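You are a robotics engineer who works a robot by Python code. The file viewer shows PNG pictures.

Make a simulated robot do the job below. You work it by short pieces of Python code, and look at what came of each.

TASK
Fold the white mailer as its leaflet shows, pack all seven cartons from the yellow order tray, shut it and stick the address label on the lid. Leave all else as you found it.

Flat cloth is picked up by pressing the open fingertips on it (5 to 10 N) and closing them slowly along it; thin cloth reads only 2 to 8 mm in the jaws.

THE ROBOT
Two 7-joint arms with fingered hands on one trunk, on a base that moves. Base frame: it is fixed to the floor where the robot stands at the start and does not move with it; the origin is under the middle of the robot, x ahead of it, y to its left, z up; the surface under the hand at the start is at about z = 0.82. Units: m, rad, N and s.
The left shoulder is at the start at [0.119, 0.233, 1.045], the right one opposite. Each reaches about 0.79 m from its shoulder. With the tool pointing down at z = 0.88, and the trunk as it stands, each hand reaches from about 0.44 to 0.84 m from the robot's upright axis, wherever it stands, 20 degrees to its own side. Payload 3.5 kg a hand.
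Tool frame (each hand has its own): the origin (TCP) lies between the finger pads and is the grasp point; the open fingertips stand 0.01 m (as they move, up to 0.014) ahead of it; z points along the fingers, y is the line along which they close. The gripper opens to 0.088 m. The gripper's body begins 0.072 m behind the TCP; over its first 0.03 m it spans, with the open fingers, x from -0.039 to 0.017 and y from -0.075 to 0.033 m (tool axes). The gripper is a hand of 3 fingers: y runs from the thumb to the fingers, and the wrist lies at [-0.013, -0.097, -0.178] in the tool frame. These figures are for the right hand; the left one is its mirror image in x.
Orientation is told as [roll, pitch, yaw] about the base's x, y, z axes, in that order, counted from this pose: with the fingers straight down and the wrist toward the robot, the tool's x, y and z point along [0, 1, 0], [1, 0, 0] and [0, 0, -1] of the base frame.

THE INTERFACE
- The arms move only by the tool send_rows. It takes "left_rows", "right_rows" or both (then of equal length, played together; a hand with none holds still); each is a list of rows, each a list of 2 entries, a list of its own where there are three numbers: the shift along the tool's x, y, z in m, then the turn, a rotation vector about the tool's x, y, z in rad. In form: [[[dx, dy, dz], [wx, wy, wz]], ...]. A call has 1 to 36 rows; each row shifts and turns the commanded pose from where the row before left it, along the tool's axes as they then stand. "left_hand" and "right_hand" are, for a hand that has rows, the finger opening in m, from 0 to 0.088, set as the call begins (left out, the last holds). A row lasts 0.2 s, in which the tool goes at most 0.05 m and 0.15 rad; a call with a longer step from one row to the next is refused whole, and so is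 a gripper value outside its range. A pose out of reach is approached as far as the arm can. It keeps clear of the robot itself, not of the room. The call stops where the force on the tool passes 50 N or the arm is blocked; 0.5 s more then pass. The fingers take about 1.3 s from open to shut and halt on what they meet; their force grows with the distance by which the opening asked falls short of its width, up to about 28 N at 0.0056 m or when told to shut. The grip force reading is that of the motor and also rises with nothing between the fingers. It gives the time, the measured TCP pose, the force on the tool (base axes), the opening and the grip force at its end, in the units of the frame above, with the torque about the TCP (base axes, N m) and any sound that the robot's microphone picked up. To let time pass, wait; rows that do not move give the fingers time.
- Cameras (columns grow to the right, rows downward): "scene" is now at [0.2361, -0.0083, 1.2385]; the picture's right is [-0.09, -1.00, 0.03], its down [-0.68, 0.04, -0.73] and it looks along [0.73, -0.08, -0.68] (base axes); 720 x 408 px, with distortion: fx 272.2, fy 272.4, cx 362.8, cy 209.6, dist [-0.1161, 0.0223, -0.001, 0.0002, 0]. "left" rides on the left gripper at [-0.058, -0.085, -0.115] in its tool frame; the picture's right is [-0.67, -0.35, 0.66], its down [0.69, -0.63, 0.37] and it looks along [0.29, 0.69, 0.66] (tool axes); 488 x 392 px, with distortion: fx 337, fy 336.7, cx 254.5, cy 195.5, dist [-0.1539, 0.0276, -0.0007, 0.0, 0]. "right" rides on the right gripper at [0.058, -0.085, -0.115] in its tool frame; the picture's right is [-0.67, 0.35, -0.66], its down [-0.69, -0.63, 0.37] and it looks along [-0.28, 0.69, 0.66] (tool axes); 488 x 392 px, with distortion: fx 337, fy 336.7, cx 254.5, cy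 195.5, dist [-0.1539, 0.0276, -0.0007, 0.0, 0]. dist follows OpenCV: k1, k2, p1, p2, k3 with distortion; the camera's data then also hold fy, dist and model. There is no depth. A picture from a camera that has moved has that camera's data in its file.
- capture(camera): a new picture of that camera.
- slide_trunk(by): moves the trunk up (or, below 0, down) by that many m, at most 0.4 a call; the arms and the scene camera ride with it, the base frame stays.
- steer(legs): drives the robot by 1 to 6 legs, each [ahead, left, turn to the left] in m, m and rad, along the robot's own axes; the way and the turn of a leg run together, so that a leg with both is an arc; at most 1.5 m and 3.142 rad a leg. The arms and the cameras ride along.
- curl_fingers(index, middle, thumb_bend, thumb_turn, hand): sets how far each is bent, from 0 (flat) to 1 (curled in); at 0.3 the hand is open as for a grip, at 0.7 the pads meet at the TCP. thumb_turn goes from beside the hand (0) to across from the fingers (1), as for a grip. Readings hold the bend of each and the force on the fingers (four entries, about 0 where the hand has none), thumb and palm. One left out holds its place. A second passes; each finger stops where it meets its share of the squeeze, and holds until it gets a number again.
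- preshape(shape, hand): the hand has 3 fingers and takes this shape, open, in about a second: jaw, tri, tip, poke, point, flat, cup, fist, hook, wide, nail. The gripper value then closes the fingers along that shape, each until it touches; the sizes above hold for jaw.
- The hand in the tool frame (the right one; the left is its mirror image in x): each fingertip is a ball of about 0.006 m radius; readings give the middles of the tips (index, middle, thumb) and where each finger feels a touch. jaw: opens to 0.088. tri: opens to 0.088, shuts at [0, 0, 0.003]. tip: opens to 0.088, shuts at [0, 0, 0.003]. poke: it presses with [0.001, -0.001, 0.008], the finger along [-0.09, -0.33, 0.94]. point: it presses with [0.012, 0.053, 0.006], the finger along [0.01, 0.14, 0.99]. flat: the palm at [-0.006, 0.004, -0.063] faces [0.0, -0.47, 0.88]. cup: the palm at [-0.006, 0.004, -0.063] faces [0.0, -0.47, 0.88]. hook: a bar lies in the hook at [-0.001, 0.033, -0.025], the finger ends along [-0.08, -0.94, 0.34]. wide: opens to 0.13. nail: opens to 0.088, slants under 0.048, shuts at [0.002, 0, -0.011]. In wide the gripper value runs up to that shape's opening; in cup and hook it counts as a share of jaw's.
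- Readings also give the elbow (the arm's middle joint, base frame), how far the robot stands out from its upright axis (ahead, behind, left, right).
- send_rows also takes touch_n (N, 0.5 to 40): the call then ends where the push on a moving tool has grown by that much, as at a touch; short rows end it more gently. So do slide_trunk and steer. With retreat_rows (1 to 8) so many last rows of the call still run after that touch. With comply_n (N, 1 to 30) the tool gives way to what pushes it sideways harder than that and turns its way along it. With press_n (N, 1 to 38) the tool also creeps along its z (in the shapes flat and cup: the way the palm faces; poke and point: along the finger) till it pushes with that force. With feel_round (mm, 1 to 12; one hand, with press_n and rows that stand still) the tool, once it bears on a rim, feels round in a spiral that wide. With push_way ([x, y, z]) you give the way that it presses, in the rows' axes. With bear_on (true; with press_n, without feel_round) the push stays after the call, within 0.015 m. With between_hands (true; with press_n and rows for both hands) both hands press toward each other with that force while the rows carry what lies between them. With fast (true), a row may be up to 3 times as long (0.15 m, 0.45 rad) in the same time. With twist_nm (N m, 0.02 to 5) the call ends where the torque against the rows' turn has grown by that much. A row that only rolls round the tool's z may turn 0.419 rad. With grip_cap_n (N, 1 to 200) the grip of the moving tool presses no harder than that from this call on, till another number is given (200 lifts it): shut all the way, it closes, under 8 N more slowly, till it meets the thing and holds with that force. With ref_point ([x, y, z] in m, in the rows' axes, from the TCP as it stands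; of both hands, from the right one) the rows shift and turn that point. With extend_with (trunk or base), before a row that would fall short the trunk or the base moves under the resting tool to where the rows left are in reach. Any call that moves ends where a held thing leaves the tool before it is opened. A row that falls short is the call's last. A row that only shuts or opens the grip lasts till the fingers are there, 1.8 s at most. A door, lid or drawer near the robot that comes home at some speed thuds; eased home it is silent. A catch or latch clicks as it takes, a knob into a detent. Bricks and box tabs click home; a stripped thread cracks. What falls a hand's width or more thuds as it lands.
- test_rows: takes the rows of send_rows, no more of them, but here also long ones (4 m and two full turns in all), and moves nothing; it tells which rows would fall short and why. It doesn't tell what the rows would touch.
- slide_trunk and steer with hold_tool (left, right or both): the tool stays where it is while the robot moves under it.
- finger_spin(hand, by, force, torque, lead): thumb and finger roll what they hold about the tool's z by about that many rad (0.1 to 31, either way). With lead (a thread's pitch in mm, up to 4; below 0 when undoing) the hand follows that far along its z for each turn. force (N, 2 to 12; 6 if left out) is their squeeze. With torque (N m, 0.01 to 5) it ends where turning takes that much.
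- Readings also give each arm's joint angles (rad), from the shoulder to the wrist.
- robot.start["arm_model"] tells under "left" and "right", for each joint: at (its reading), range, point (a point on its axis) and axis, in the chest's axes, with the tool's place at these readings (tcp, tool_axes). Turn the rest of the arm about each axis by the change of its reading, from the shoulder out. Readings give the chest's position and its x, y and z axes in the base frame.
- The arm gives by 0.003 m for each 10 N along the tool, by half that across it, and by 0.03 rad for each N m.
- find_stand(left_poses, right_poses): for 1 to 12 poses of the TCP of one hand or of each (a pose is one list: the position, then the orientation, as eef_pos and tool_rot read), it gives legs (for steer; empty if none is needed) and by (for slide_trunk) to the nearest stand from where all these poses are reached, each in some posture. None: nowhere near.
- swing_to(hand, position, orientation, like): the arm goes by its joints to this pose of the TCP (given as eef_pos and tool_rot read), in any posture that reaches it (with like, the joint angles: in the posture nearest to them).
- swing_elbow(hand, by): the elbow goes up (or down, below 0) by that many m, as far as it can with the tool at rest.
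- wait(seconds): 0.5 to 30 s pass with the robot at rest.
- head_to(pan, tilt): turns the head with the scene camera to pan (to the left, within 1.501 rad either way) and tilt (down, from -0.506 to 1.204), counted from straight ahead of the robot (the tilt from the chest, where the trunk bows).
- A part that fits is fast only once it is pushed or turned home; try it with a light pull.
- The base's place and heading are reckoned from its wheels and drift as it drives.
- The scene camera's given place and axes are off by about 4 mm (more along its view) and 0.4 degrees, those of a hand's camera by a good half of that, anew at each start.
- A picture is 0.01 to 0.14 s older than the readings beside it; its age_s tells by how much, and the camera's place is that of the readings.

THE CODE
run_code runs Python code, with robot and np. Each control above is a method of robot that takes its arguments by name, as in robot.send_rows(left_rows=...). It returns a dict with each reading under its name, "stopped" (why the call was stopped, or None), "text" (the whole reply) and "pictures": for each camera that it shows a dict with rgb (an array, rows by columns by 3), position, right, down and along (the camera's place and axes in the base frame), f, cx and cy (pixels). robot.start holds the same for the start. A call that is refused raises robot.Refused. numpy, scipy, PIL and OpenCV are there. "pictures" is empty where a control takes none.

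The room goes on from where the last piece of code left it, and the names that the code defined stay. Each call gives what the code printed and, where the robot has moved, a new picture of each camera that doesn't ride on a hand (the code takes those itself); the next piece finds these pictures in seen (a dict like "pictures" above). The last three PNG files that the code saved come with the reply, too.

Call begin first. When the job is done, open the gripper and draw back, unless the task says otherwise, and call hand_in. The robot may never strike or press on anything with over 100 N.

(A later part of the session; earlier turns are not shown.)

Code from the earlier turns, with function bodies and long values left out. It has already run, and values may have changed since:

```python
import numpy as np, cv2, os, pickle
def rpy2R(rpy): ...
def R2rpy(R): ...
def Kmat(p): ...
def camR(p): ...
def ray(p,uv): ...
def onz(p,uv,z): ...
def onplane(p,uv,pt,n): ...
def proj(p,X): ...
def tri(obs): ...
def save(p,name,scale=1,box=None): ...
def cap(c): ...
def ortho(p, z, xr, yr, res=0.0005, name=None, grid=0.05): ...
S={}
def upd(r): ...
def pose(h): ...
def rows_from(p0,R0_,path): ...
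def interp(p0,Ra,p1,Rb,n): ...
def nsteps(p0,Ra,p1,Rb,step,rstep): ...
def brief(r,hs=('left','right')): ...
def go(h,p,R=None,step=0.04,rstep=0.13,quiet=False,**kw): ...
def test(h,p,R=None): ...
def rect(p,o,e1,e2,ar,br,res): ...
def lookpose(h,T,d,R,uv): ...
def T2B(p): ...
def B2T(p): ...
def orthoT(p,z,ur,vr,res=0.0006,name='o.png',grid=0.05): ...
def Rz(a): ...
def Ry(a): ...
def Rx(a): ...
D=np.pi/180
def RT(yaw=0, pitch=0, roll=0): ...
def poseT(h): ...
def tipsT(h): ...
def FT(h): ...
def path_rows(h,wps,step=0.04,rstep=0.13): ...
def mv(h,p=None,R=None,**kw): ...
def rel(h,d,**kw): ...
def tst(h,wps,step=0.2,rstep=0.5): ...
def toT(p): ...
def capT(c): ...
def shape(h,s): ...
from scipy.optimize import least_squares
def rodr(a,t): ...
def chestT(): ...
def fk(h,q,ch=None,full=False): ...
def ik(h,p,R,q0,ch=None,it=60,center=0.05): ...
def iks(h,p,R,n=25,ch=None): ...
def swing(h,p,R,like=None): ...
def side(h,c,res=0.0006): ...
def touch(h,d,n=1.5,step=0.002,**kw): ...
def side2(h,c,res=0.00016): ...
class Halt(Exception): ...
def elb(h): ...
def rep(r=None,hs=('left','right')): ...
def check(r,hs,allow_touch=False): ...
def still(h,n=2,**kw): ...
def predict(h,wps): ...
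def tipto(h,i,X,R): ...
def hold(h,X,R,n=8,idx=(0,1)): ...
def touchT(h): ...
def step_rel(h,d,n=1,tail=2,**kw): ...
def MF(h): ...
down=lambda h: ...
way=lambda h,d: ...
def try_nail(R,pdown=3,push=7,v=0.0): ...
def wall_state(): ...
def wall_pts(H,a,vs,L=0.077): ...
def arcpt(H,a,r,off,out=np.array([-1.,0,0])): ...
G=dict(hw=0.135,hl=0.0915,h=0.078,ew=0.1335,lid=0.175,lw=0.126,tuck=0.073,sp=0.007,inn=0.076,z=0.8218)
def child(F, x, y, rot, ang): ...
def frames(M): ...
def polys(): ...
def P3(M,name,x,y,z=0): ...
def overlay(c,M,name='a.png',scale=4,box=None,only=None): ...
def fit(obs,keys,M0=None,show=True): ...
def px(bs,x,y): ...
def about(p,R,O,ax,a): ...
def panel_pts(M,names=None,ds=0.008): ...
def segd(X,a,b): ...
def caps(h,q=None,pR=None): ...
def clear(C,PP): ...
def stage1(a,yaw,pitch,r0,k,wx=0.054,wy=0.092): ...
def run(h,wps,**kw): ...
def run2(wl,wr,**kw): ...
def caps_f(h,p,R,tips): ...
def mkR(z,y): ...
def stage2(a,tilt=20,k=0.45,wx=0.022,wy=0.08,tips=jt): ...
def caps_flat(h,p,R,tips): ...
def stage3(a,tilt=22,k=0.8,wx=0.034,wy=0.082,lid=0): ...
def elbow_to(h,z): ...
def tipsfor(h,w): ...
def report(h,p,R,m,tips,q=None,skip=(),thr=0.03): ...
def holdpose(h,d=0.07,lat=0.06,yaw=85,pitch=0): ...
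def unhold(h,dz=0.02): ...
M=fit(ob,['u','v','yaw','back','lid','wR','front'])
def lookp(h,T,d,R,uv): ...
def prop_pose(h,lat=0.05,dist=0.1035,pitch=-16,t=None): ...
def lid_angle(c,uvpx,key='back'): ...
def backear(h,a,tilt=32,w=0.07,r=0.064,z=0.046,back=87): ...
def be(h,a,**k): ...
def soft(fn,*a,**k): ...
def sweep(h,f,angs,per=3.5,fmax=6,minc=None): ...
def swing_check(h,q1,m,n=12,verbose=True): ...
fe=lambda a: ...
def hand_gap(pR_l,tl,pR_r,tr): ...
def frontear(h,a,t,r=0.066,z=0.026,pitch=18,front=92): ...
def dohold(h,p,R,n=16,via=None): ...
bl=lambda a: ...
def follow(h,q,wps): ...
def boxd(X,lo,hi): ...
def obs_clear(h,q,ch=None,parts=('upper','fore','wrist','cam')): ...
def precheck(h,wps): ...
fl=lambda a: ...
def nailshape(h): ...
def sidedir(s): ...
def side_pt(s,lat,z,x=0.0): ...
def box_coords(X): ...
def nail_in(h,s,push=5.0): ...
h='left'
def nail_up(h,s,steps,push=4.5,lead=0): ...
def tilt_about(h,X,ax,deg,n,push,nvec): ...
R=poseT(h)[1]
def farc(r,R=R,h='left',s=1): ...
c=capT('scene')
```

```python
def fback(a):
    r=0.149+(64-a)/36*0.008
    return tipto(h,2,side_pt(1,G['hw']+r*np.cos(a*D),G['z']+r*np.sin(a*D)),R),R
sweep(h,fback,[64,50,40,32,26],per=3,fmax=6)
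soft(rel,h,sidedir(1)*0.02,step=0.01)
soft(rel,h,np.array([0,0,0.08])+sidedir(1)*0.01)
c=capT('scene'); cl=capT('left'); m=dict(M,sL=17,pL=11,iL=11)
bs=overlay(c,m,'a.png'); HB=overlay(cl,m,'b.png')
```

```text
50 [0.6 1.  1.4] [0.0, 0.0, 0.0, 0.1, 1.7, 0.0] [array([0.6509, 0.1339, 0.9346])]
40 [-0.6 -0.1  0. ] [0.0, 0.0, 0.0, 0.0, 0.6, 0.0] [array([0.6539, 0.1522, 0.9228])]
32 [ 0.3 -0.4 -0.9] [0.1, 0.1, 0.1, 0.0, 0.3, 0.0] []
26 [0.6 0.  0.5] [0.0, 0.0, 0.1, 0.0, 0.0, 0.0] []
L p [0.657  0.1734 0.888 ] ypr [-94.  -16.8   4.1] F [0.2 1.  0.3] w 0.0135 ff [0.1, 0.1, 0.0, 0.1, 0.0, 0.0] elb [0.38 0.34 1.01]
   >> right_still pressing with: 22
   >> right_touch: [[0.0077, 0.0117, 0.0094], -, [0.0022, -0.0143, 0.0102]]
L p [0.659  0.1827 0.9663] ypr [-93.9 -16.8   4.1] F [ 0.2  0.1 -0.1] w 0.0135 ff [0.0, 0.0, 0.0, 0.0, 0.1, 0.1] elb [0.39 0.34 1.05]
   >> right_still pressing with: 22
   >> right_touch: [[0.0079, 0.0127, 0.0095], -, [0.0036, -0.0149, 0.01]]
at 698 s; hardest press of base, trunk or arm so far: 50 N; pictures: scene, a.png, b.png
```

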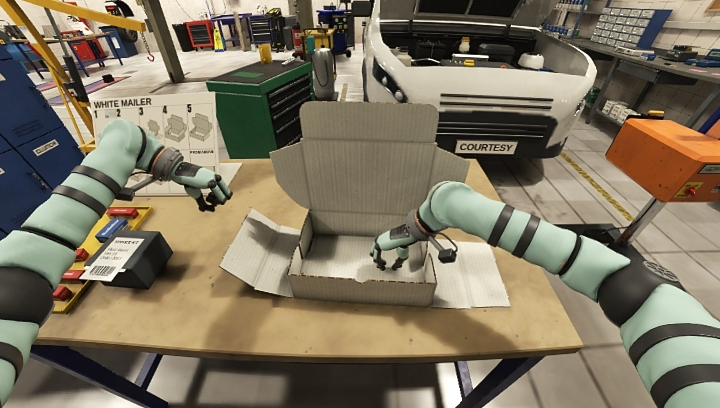

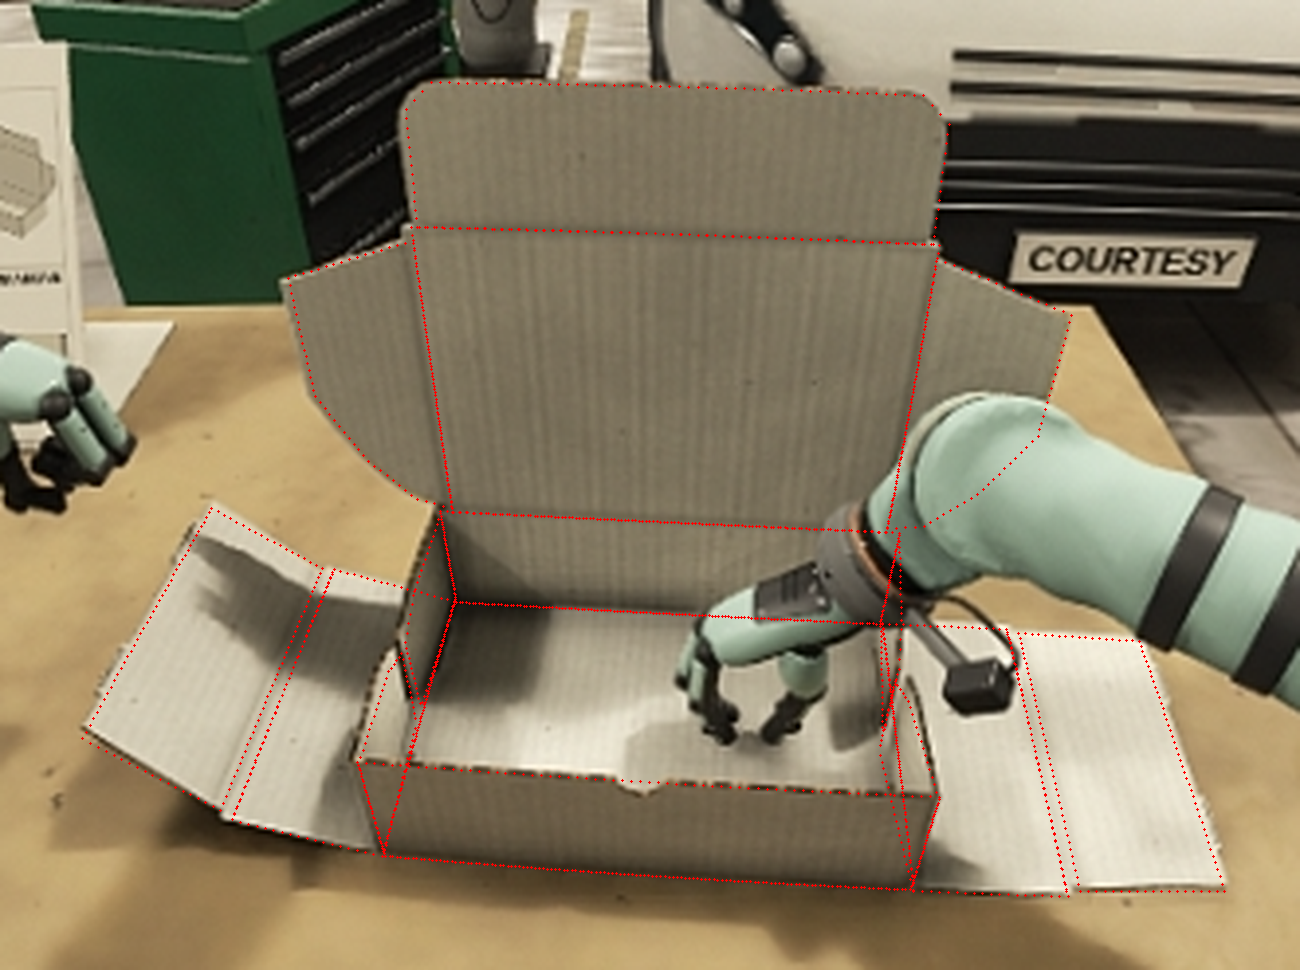

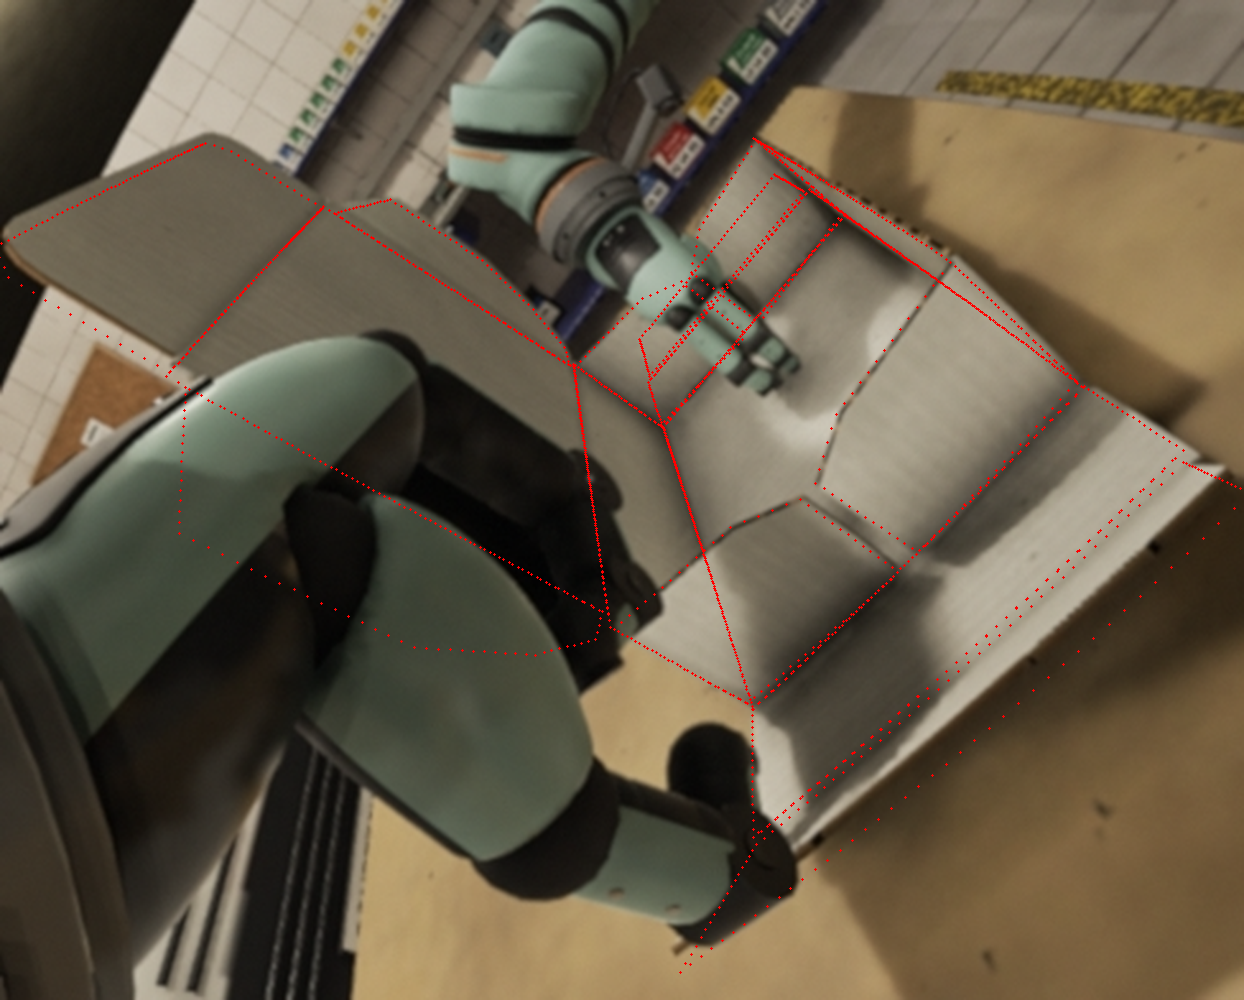

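```python
M.update(sL=18,pL=12.5,iL=12.5)
shape(h,'jaw'); still(h,3,left_hand=0.088); print(S['left_fingertips'])
def rollpose(h,sw,phi,s_on,pitch,x=0.0):
    n='L' if h=='left' else 'R'; s=1 if h=='left' else -1
    m=dict(M); m['s'+n]=sw; m['p'+n]=phi/2; m['i'+n]=phi/2
    X=P3(m,'i'+n,s_on,0,-0.0075)+frames(M)['base'][1][:,0]*x
    R=RT(-s*90+M['yaw'],pitch,0)
    return tipto(h,(0,1),X,R),R,m
def fA(a): return rollpose(h,a,38,0.055,np.interp(a,[30,90],[-10,-22]))
def fB(a): return rollpose(h,90,a,np.interp(a,[38,100],[0.055,0.05]),-22)
R1=RT(-90+M['yaw'],-10,0); p1=tipto(h,(0,1),side_pt(1,0.292,G['z']+0.066),R1)
wps=[(p1+[0,0,0.07],R1),(p1,R1)]+[fA(a)[:2] for a in (32,45,60,75,90)]+[fB(a)[:2] for a in (60,80,100)]
for k in range(1,len(wps)+1):
    pr=predict(h,wps[:k]); pp,RR=wps[k-1]
    print(box_coords(pp+RR@np.array(S['left_fingertips'])[:2].mean(0)),box_coords(pp+RR@np.array(S['left_fingertips'])[2]),pr['q'],pr['margin'],obs_clear(h,pr['q']),report(h,pp,RR,M,np.array(S['left_fingertips']),pr['q'],skip=('sL','pL','iL')))
```

```text
[[-0.006, 0.049, 0.0023], [0.0089, 0.05, 0.0049], [0.0002, -0.0496, 0.0015]]
[-0.     0.292  0.136] [-0.0012  0.39    0.1209] [ 1.32  1.   -0.6   0.76  2.79 -2.24 -0.71] 0.07 (0.113, 'fore', 'printer') {}
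[-0.     0.292  0.066] [-0.0012  0.39    0.0509] [ 1.21  0.93 -0.57  0.72  2.66 -2.14 -0.88] 0.07 (0.048, 'cam', 'printer') {}
[0.     0.2314 0.0959] [-0.0012  0.3293  0.0801] [ 1.19  0.95 -0.57  1.    2.62 -1.99 -0.73] 0.07 (0.082, 'fore', 'printer') {}
[-0.      0.2074  0.1151] [-0.0013  0.3044  0.0949] [ 1.2   0.94 -0.56  1.05  2.64 -1.95 -0.68] 0.07 (0.089, 'fore', 'printer') {}
[-0.      0.1751  0.1299] [-0.0013  0.2709  0.1046] [ 1.2   0.92 -0.55  1.12  2.63 -1.89 -0.65] 0.07 (0.093, 'fore', 'printer') {}
[0.     0.1401 0.1359] [-0.0013  0.2345  0.1056] [ 1.19  0.87 -0.54  1.17  2.6  -1.8  -0.63] 0.07 (0.092, 'fore', 'printer') {}
[-0.      0.1048  0.1326] [-0.0013  0.1974  0.0974] [ 1.16  0.82 -0.53  1.21  2.55 -1.71 -0.64] 0.07 (0.088, 'fore', 'printer') {}
[0.     0.0892 0.1172] [-0.0012  0.1818  0.082 ] [ 1.15  0.78 -0.54  1.22  2.5  -1.67 -0.66] 0.07 (0.088, 'fore', 'printer') {}
[-0.      0.081   0.0997] [-0.0013  0.1736  0.0645] [ 1.12  0.75 -0.55  1.22  2.47 -1.64 -0.69] 0.07 (0.084, 'fore', 'printer') {}
[-0.      0.0791  0.0812] [-0.0013  0.1718  0.046 ] [ 1.1   0.73 -0.55  1.2   2.44 -1.63 -0.72] 0.07 (0.082, 'fore', 'printer') {'tht': (0.028, 'eFL')}
at 700 s; hardest press of base, trunk or arm so far: 50 N; pictures: scene
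```

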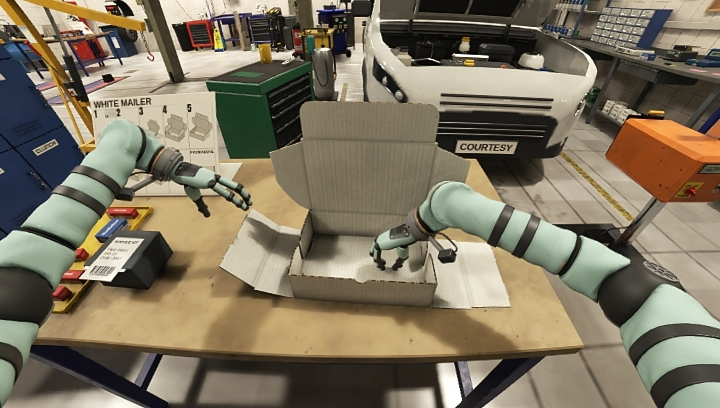

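```python
run(h,[(p1+[0,0,0.04],R1),(p1,R1)],step=0.025)
mv(h,*fA(30)[:2],step=0.008)
a=sweep(h,fA,[30,40,50,58,66],per=3,fmax=3.5)
c=capT('scene'); cl=capT('left'); m=fA(a or 66)[2]
bs=overlay(c,m,'a.png'); HB=overlay(cl,m,'b.png')
```

```text
L p [0.6587 0.2485 0.8841] ypr [-93.9  -9.7  -0.1] F [0.6 0.5 0.5] w 0.0811 ff [0.0, 0.0, 0.1, 0.0, 0.0, 0.1] elb [0.4  0.33 1.03]
   >> right_still pressing with: 22
   >> right_touch: [[0.0077, 0.0127, 0.0096], -, [0.0038, -0.0167, 0.0093]]
L p [0.6533 0.1911 0.9104] ypr [-94.3  -9.9   0. ] F [1.  1.8 2.2] w 0.0811 ff [0.0, 2.4, 0.0, 0.0, 0.0, 0.0] elb [0.39 0.33 1.03]
   >> left_touch: [-, [0.0093, 0.0597, -0.006], -]
   >> right_still pressing with: 22
   >> right_touch: [[0.0091, 0.0113, 0.0098], -, [0.0025, -0.0149, 0.0108]]
40 [-0.3  1.9  1.3] [0.0, 1.8, 0.0, 0.0, 0.1, 0.0] [array([0.6579, 0.1154, 0.9392])]
50 [0.3 1.8 0.5] [0.2, 1.2, 0.0, 0.0, 0.0, 0.0] [array([0.6563, 0.0955, 0.9423])]
58 [ 0.2  0.6 -0.3] [0.0, 1.1, 0.0, 0.0, 0.0, 0.0] [array([0.6543, 0.0794, 0.9484])]
66 [-1.3  1.2  0.1] [0.0, 1.1, 0.1, 0.1, 0.0, 0.0] [array([0.6516, 0.0618, 0.9498])]
at 711 s; hardest press of base, trunk or arm so far: 50 N; pictures: scene, a.png, b.png
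```

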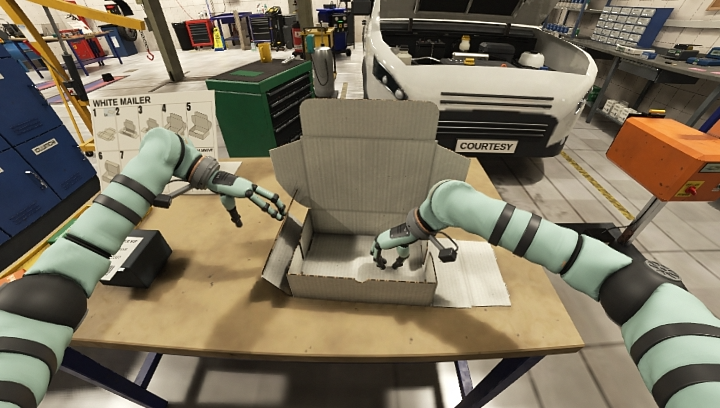

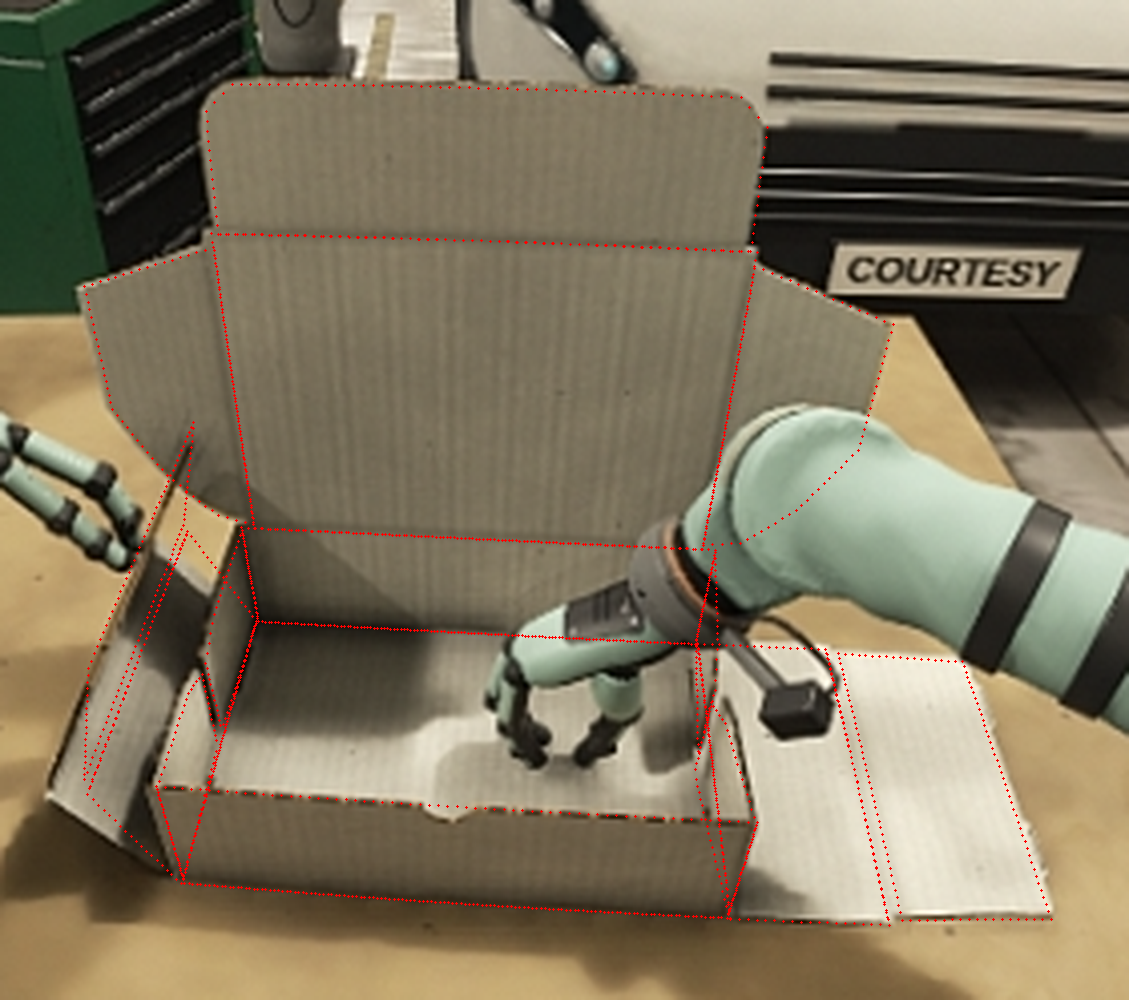

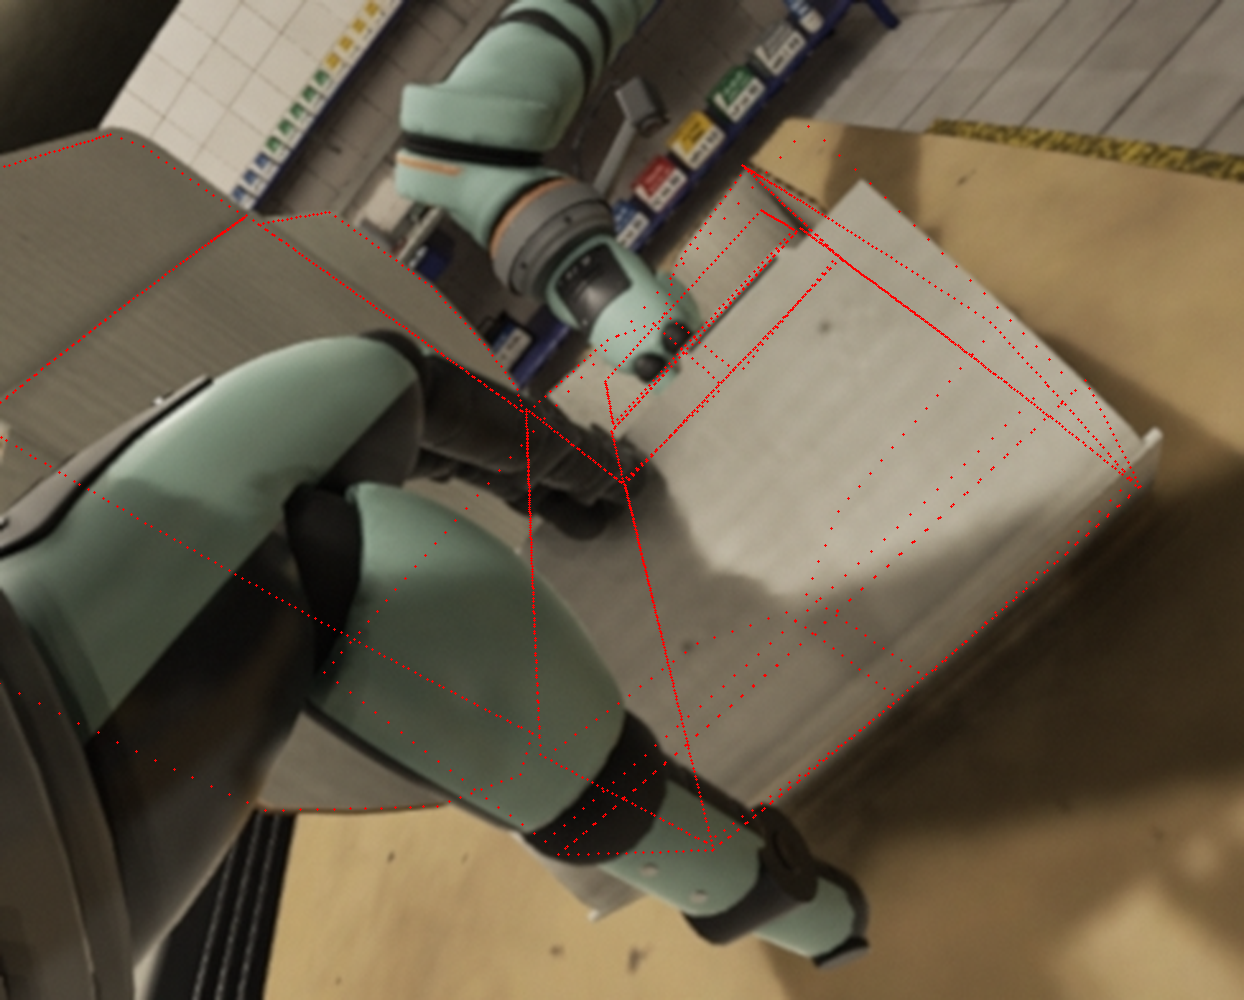

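```python
def fitside(n,obs,x0=(55,60)):
    def mk(x): 
        m=dict(M); m['s'+n]=x[0]; m['p'+n]=m['i'+n]=x[1]/2; return m
    def res(x): return np.concatenate([proj(cc,P3(mk(x),pn+n,*xy))-np.array(uv) for cc,pn,xy,uv in obs])
    r=least_squares(res,x0); print(r.x.round(1),res(r.x).round(1)); return mk(r.x)
m=fitside('L',[(cl,'i',(0.076,0.0865),px(HB,863,180)),(cl,'s',(0.078,0.092),px(HB,1160,432)),(cl,'s',(0.078,-0.092),px(HB,593,915)),(c,'s',(0.078,0.092),px(bs,48,795))])
o,Rr=frames(m)['iL']; print((tipsT(h)-o)@Rr)
```

```text
[51.3 63.2] [ 0.2  0.1 -3.3  3.  -0.7  1.   2.2  2.3]
[[ 0.07    0.007  -0.0055]
 [ 0.0698 -0.0074 -0.0044]
 [ 0.0046  0.0014 -0.0794]]
at 711 s; hardest press of base, trunk or arm so far: 50 N; pictures: none, as the robot has not moved
```

```python
def fA(a): return rollpose(h,a,np.interp(a,[52,90],[63,72]),np.interp(a,[52,70,90],[0.068,0.054,0.05]),np.interp(a,[52,90],[-17,-22]))
a=sweep(h,fA,[52,60,70,80,90],per=3,fmax=4)
c=capT('scene'); cl=capT('left'); m=fA(a or 90)[2]
bs=overlay(c,m,'a.png'); HB=overlay(cl,m,'b.png')
```

```text
60 [ 0.2  1.4 -0.1] [0.1, 1.4, 0.0, 0.0, 0.1, 0.1] [array([0.6488, 0.0461, 0.9461])]
70 [-0.7  0.6  2.4] [0.0, 1.7, 0.0, 0.1, 0.1, 0.0] [array([0.6489, 0.0251, 0.939 ])]
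80 [0.1 1.  0.9] [0.0, 1.5, 0.1, 0.1, 0.0, 0.0] [array([0.6507, 0.0073, 0.9315])]
90 [-0.6 -0.3  2. ] [0.1, 1.1, 0.0, 0.0, 0.1, 0.0] [array([ 0.6478, -0.0149,  0.9232])]
at 715 s; hardest press of base, trunk or arm so far: 50 N; pictures: scene, a.png, b.png
```

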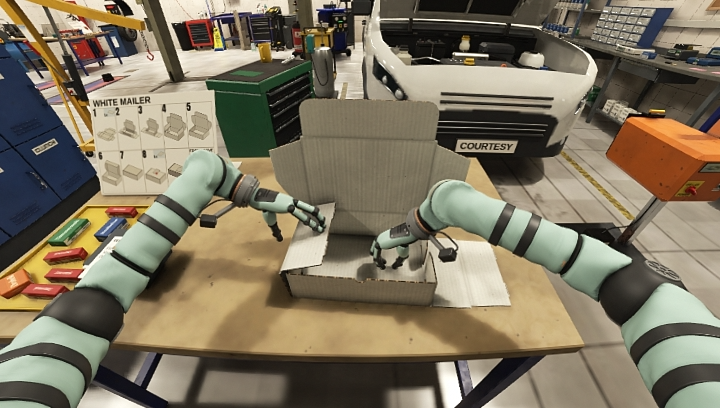

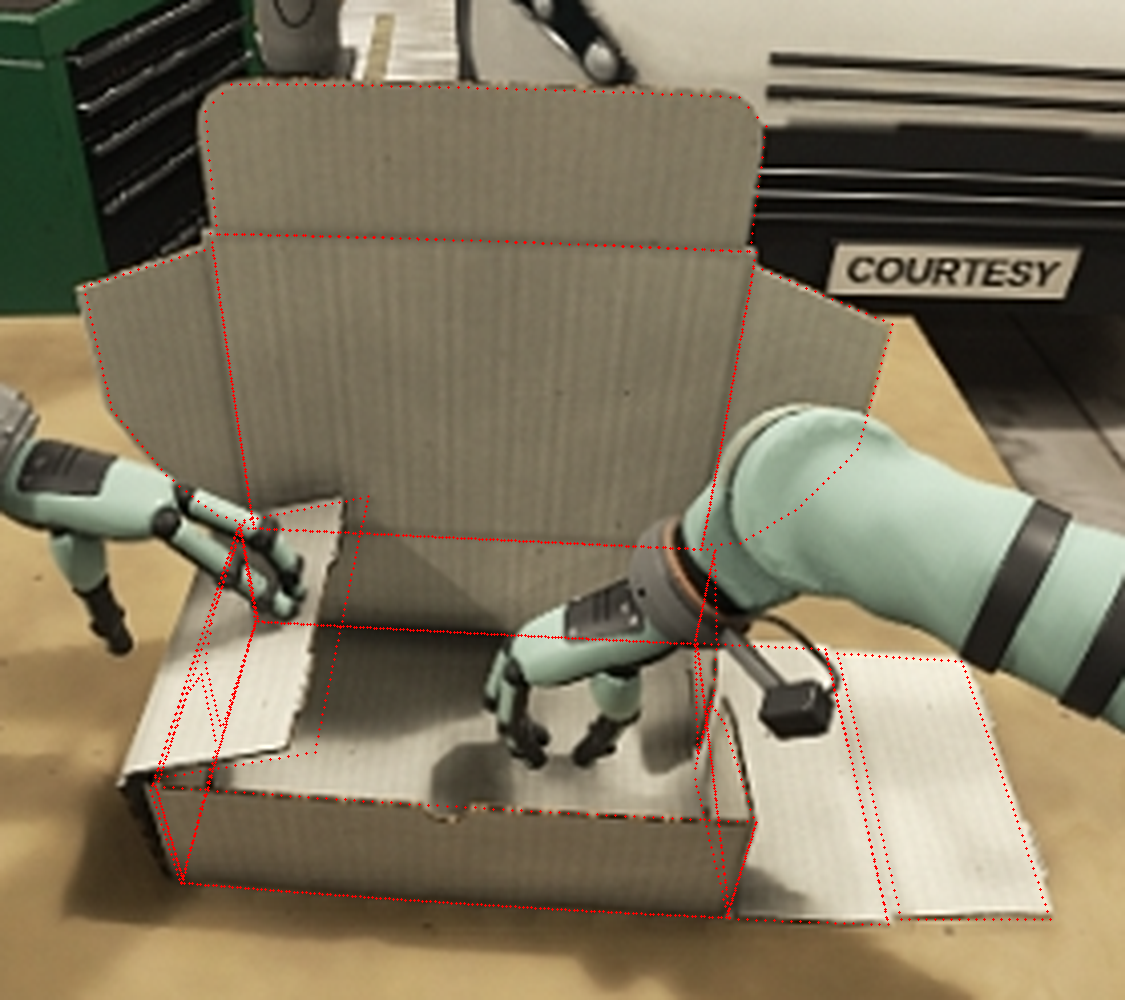

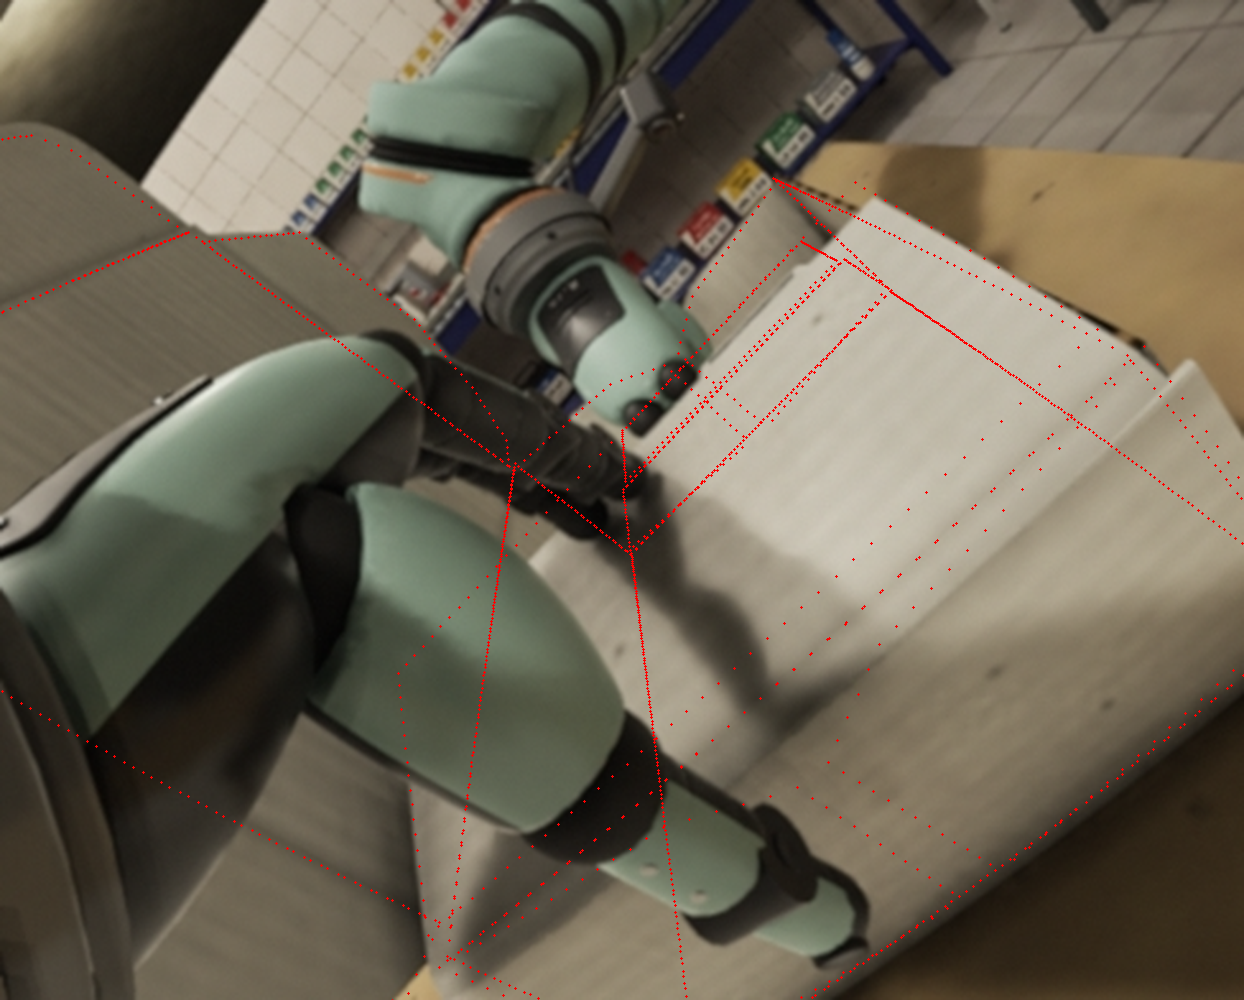

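```python
def straddle(h,F,T,x=0.0):
    s=1 if h=='left' else -1
    F=np.array(F);T=np.array(T); d=F-T; L=np.linalg.norm(d); pitch=-np.degrees(np.arctan2(d[1],-d[0]))
    R=RT(-s*90+M['yaw'],pitch,0); c_=(F+T)/2
    X=side_pt(s,c_[0],G['z']+c_[1],x)
    return X-R@np.array([0,0,0.003]),R,float(np.clip(L-0.0125,0,0.088))
def dostr(h,seq,cap=12,fmax=9):
    for F,T in seq:
        p,R,w=straddle(h,F,T)
        r=soft(mv,h,p,R,step=0.002,rstep=0.03,w=w,quiet=True,grip_cap_n=cap)
        t=[box_coords(x) for x in tipsT(h)]; ff=S[h+'_finger forces']
        print('F',np.abs(((t[0]+t[1])/2)[1:]).round(4),'T',np.abs(t[2][1:]).round(4),'w %.3f'%w,ff,FT(h).round(1),[l for l in r['text'].split('\n') if 'sound' in l or 'click' in l or 'heard' in l])
        if max(ff[0]+ff[1],ff[4])>fmax: print('force'); return False
    return True
print([box_coords(x) for x in tipsT(h)])
dostr(h,[((0.082,0.103),(0.168,0.060)),((0.082,0.098),(0.160,0.056)),((0.082,0.095),(0.153,0.056)),((0.082,0.092),(0.147,0.056)),((0.081,0.086),(0.1425,0.055))])
c=capT('scene'); cl=capT('left'); m=dict(M,sL=90,pL=46,iL=46)
bs=overlay(c,m,'a.png'); HB=overlay(cl,m,'b.png')
```

```text
[array([-0.0075,  0.0839,  0.1073]), array([0.0069, 0.0831, 0.1078]), array([-0.0018,  0.1757,  0.071 ])]
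F [0.083  0.1052] T [0.1693 0.0625] w 0.084 [0.0, 1.3, 0.1, 0.0, 0.0, 0.0] [0.4 0.1 0.7] []
STOP: stopped in row 5 (left hand): the held thing left the tool; the commanded pose is now the measured one
L p [0.6457 0.0277 0.8988] ypr [-94.  -28.2  -0.1] F [-0.6  0.4  0.9] w 0.0795 ff [0.0, 1.1, 0.0, 0.0, 0.0, 0.0] elb [0.4  0.28 0.96]
R p [ 0.6266 -0.1472  0.8323] ypr [79.9  0.2 -0.2] F [-0.1 -1.3 22.1] w 0.0123 ff [3.9, 0.0, 0.0, 0.0, 18.7, 0.0] elb [ 0.42 -0.45  1.02]
   >> left_touch: [-, [0.0092, 0.0454, 0.0098], -]
   >> right_still pressing with: 22
   >> right_touch: [[0.0079, 0.0149, 0.0106], -, [0.0031, -0.0145, 0.01]]
F [0.0833 0.0982] T [0.1618 0.0558] w 0.076 [0.2, 0.8, 0.0, 0.0, 0.0, 0.0] [-0.5  1.   0.4] []
F [0.0872 0.0916] T [0.1445 0.0601] w 0.069 [1.8, 0.0, 0.0, 0.1, 2.2, 0.0] [0.  1.7 1.3] []
F [0.0818 0.0918] T [0.1462 0.0578] w 0.062 [0.1, 1.2, 0.0, 0.1, 0.1, 0.0] [0.6 0.3 0.3] []
F [0.0814 0.0841] T [0.1432 0.0528] w 0.056 [0.2, 1.6, 0.0, 0.1, 0.8, 0.0] [-0.4  0.2  3.5] []
at 723 s; hardest press of base, trunk or arm so far: 50 N; pictures: scene, a.png, b.png
```

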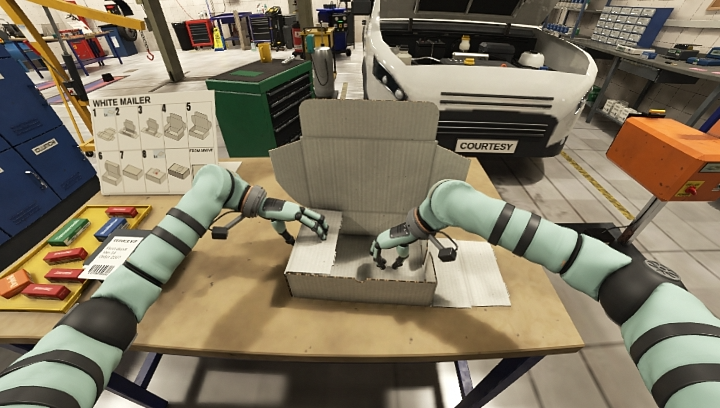

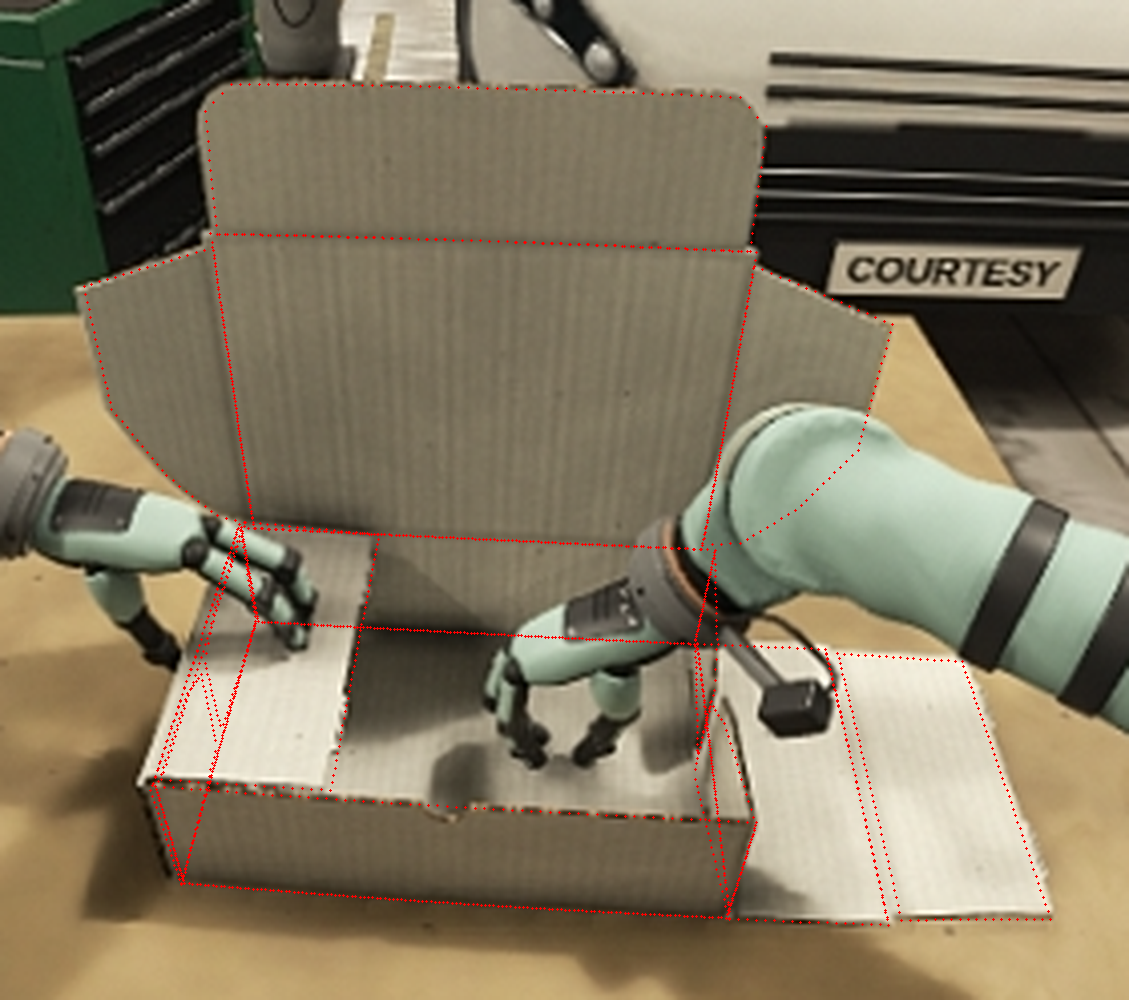

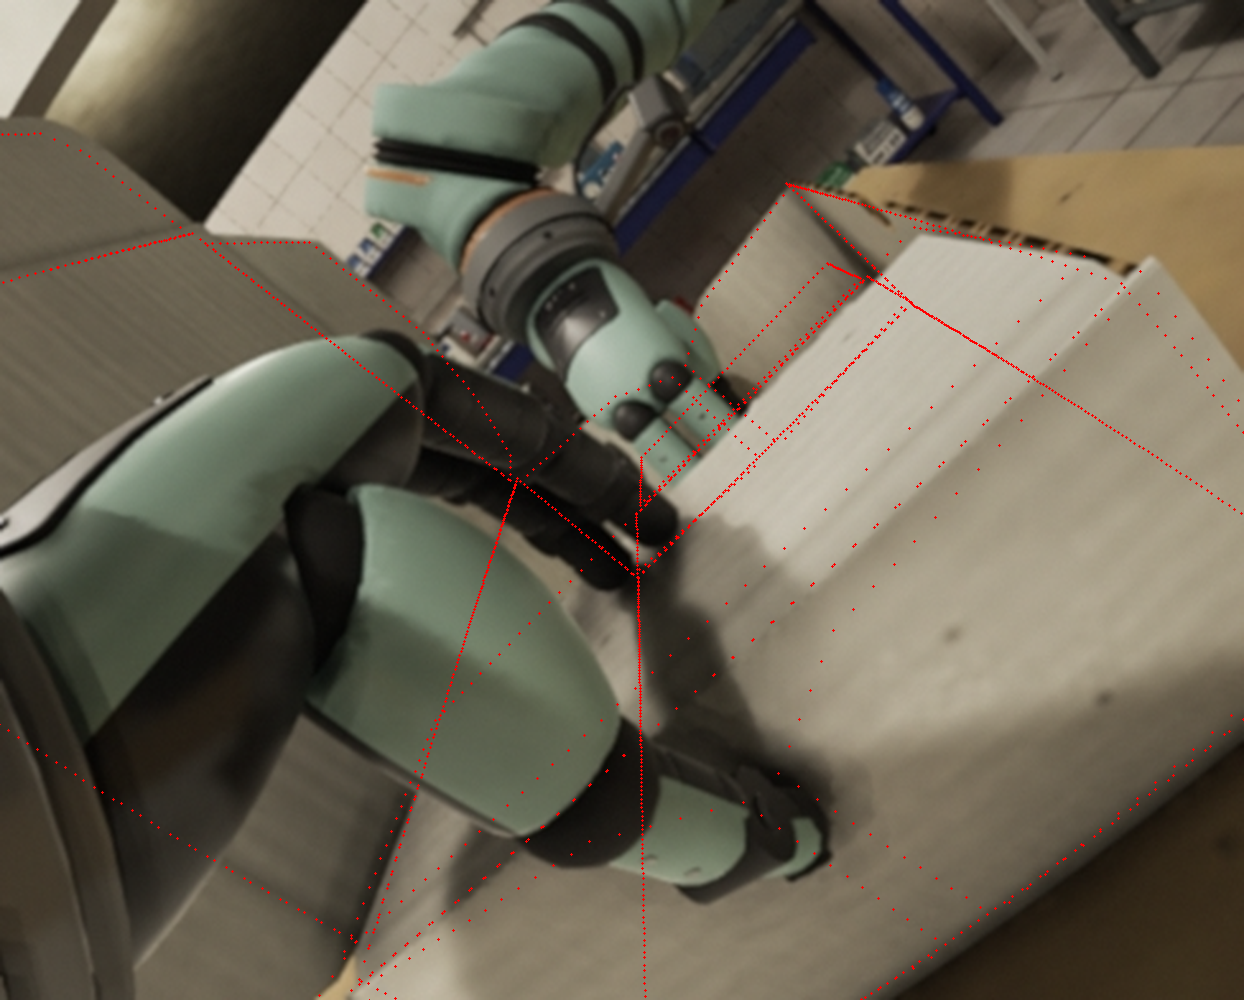

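```python
dostr(h,[((0.081,0.075),(0.1415,0.052)),((0.083,0.064),(0.141,0.050)),((0.087,0.053),(0.141,0.047)),((0.093,0.045),(0.141,0.044)),((0.100,0.039),(0.141,0.041))])
c=capT('scene'); cl=capT('left'); m=dict(M,sL=90,pL=76,iL=76)
bs=overlay(c,m,'a.png'); save(capT('right'),'r.png',2);save(cl,'l.png',2)
```

```text
F [0.0828 0.0752] T [0.1438 0.0538] w 0.052 [0.8, 1.2, 0.1, 0.0, 4.5, 0.1] [0.7 2.2 4.1] []
F [0.0862 0.0637] T [0.1448 0.0501] w 0.047 [1.2, 1.2, 0.1, 0.1, 5.4, 0.0] [0.1 4.  3.9] []
F [0.0878 0.0521] T [0.1422 0.0476] w 0.042 [2.3, 0.3, 0.0, 0.0, 9.8, 0.0] [-0.4  8.5  6.9] []
force
at 727 s; hardest press of base, trunk or arm so far: 50 N; pictures: scene, a.png, r.png, l.png
```

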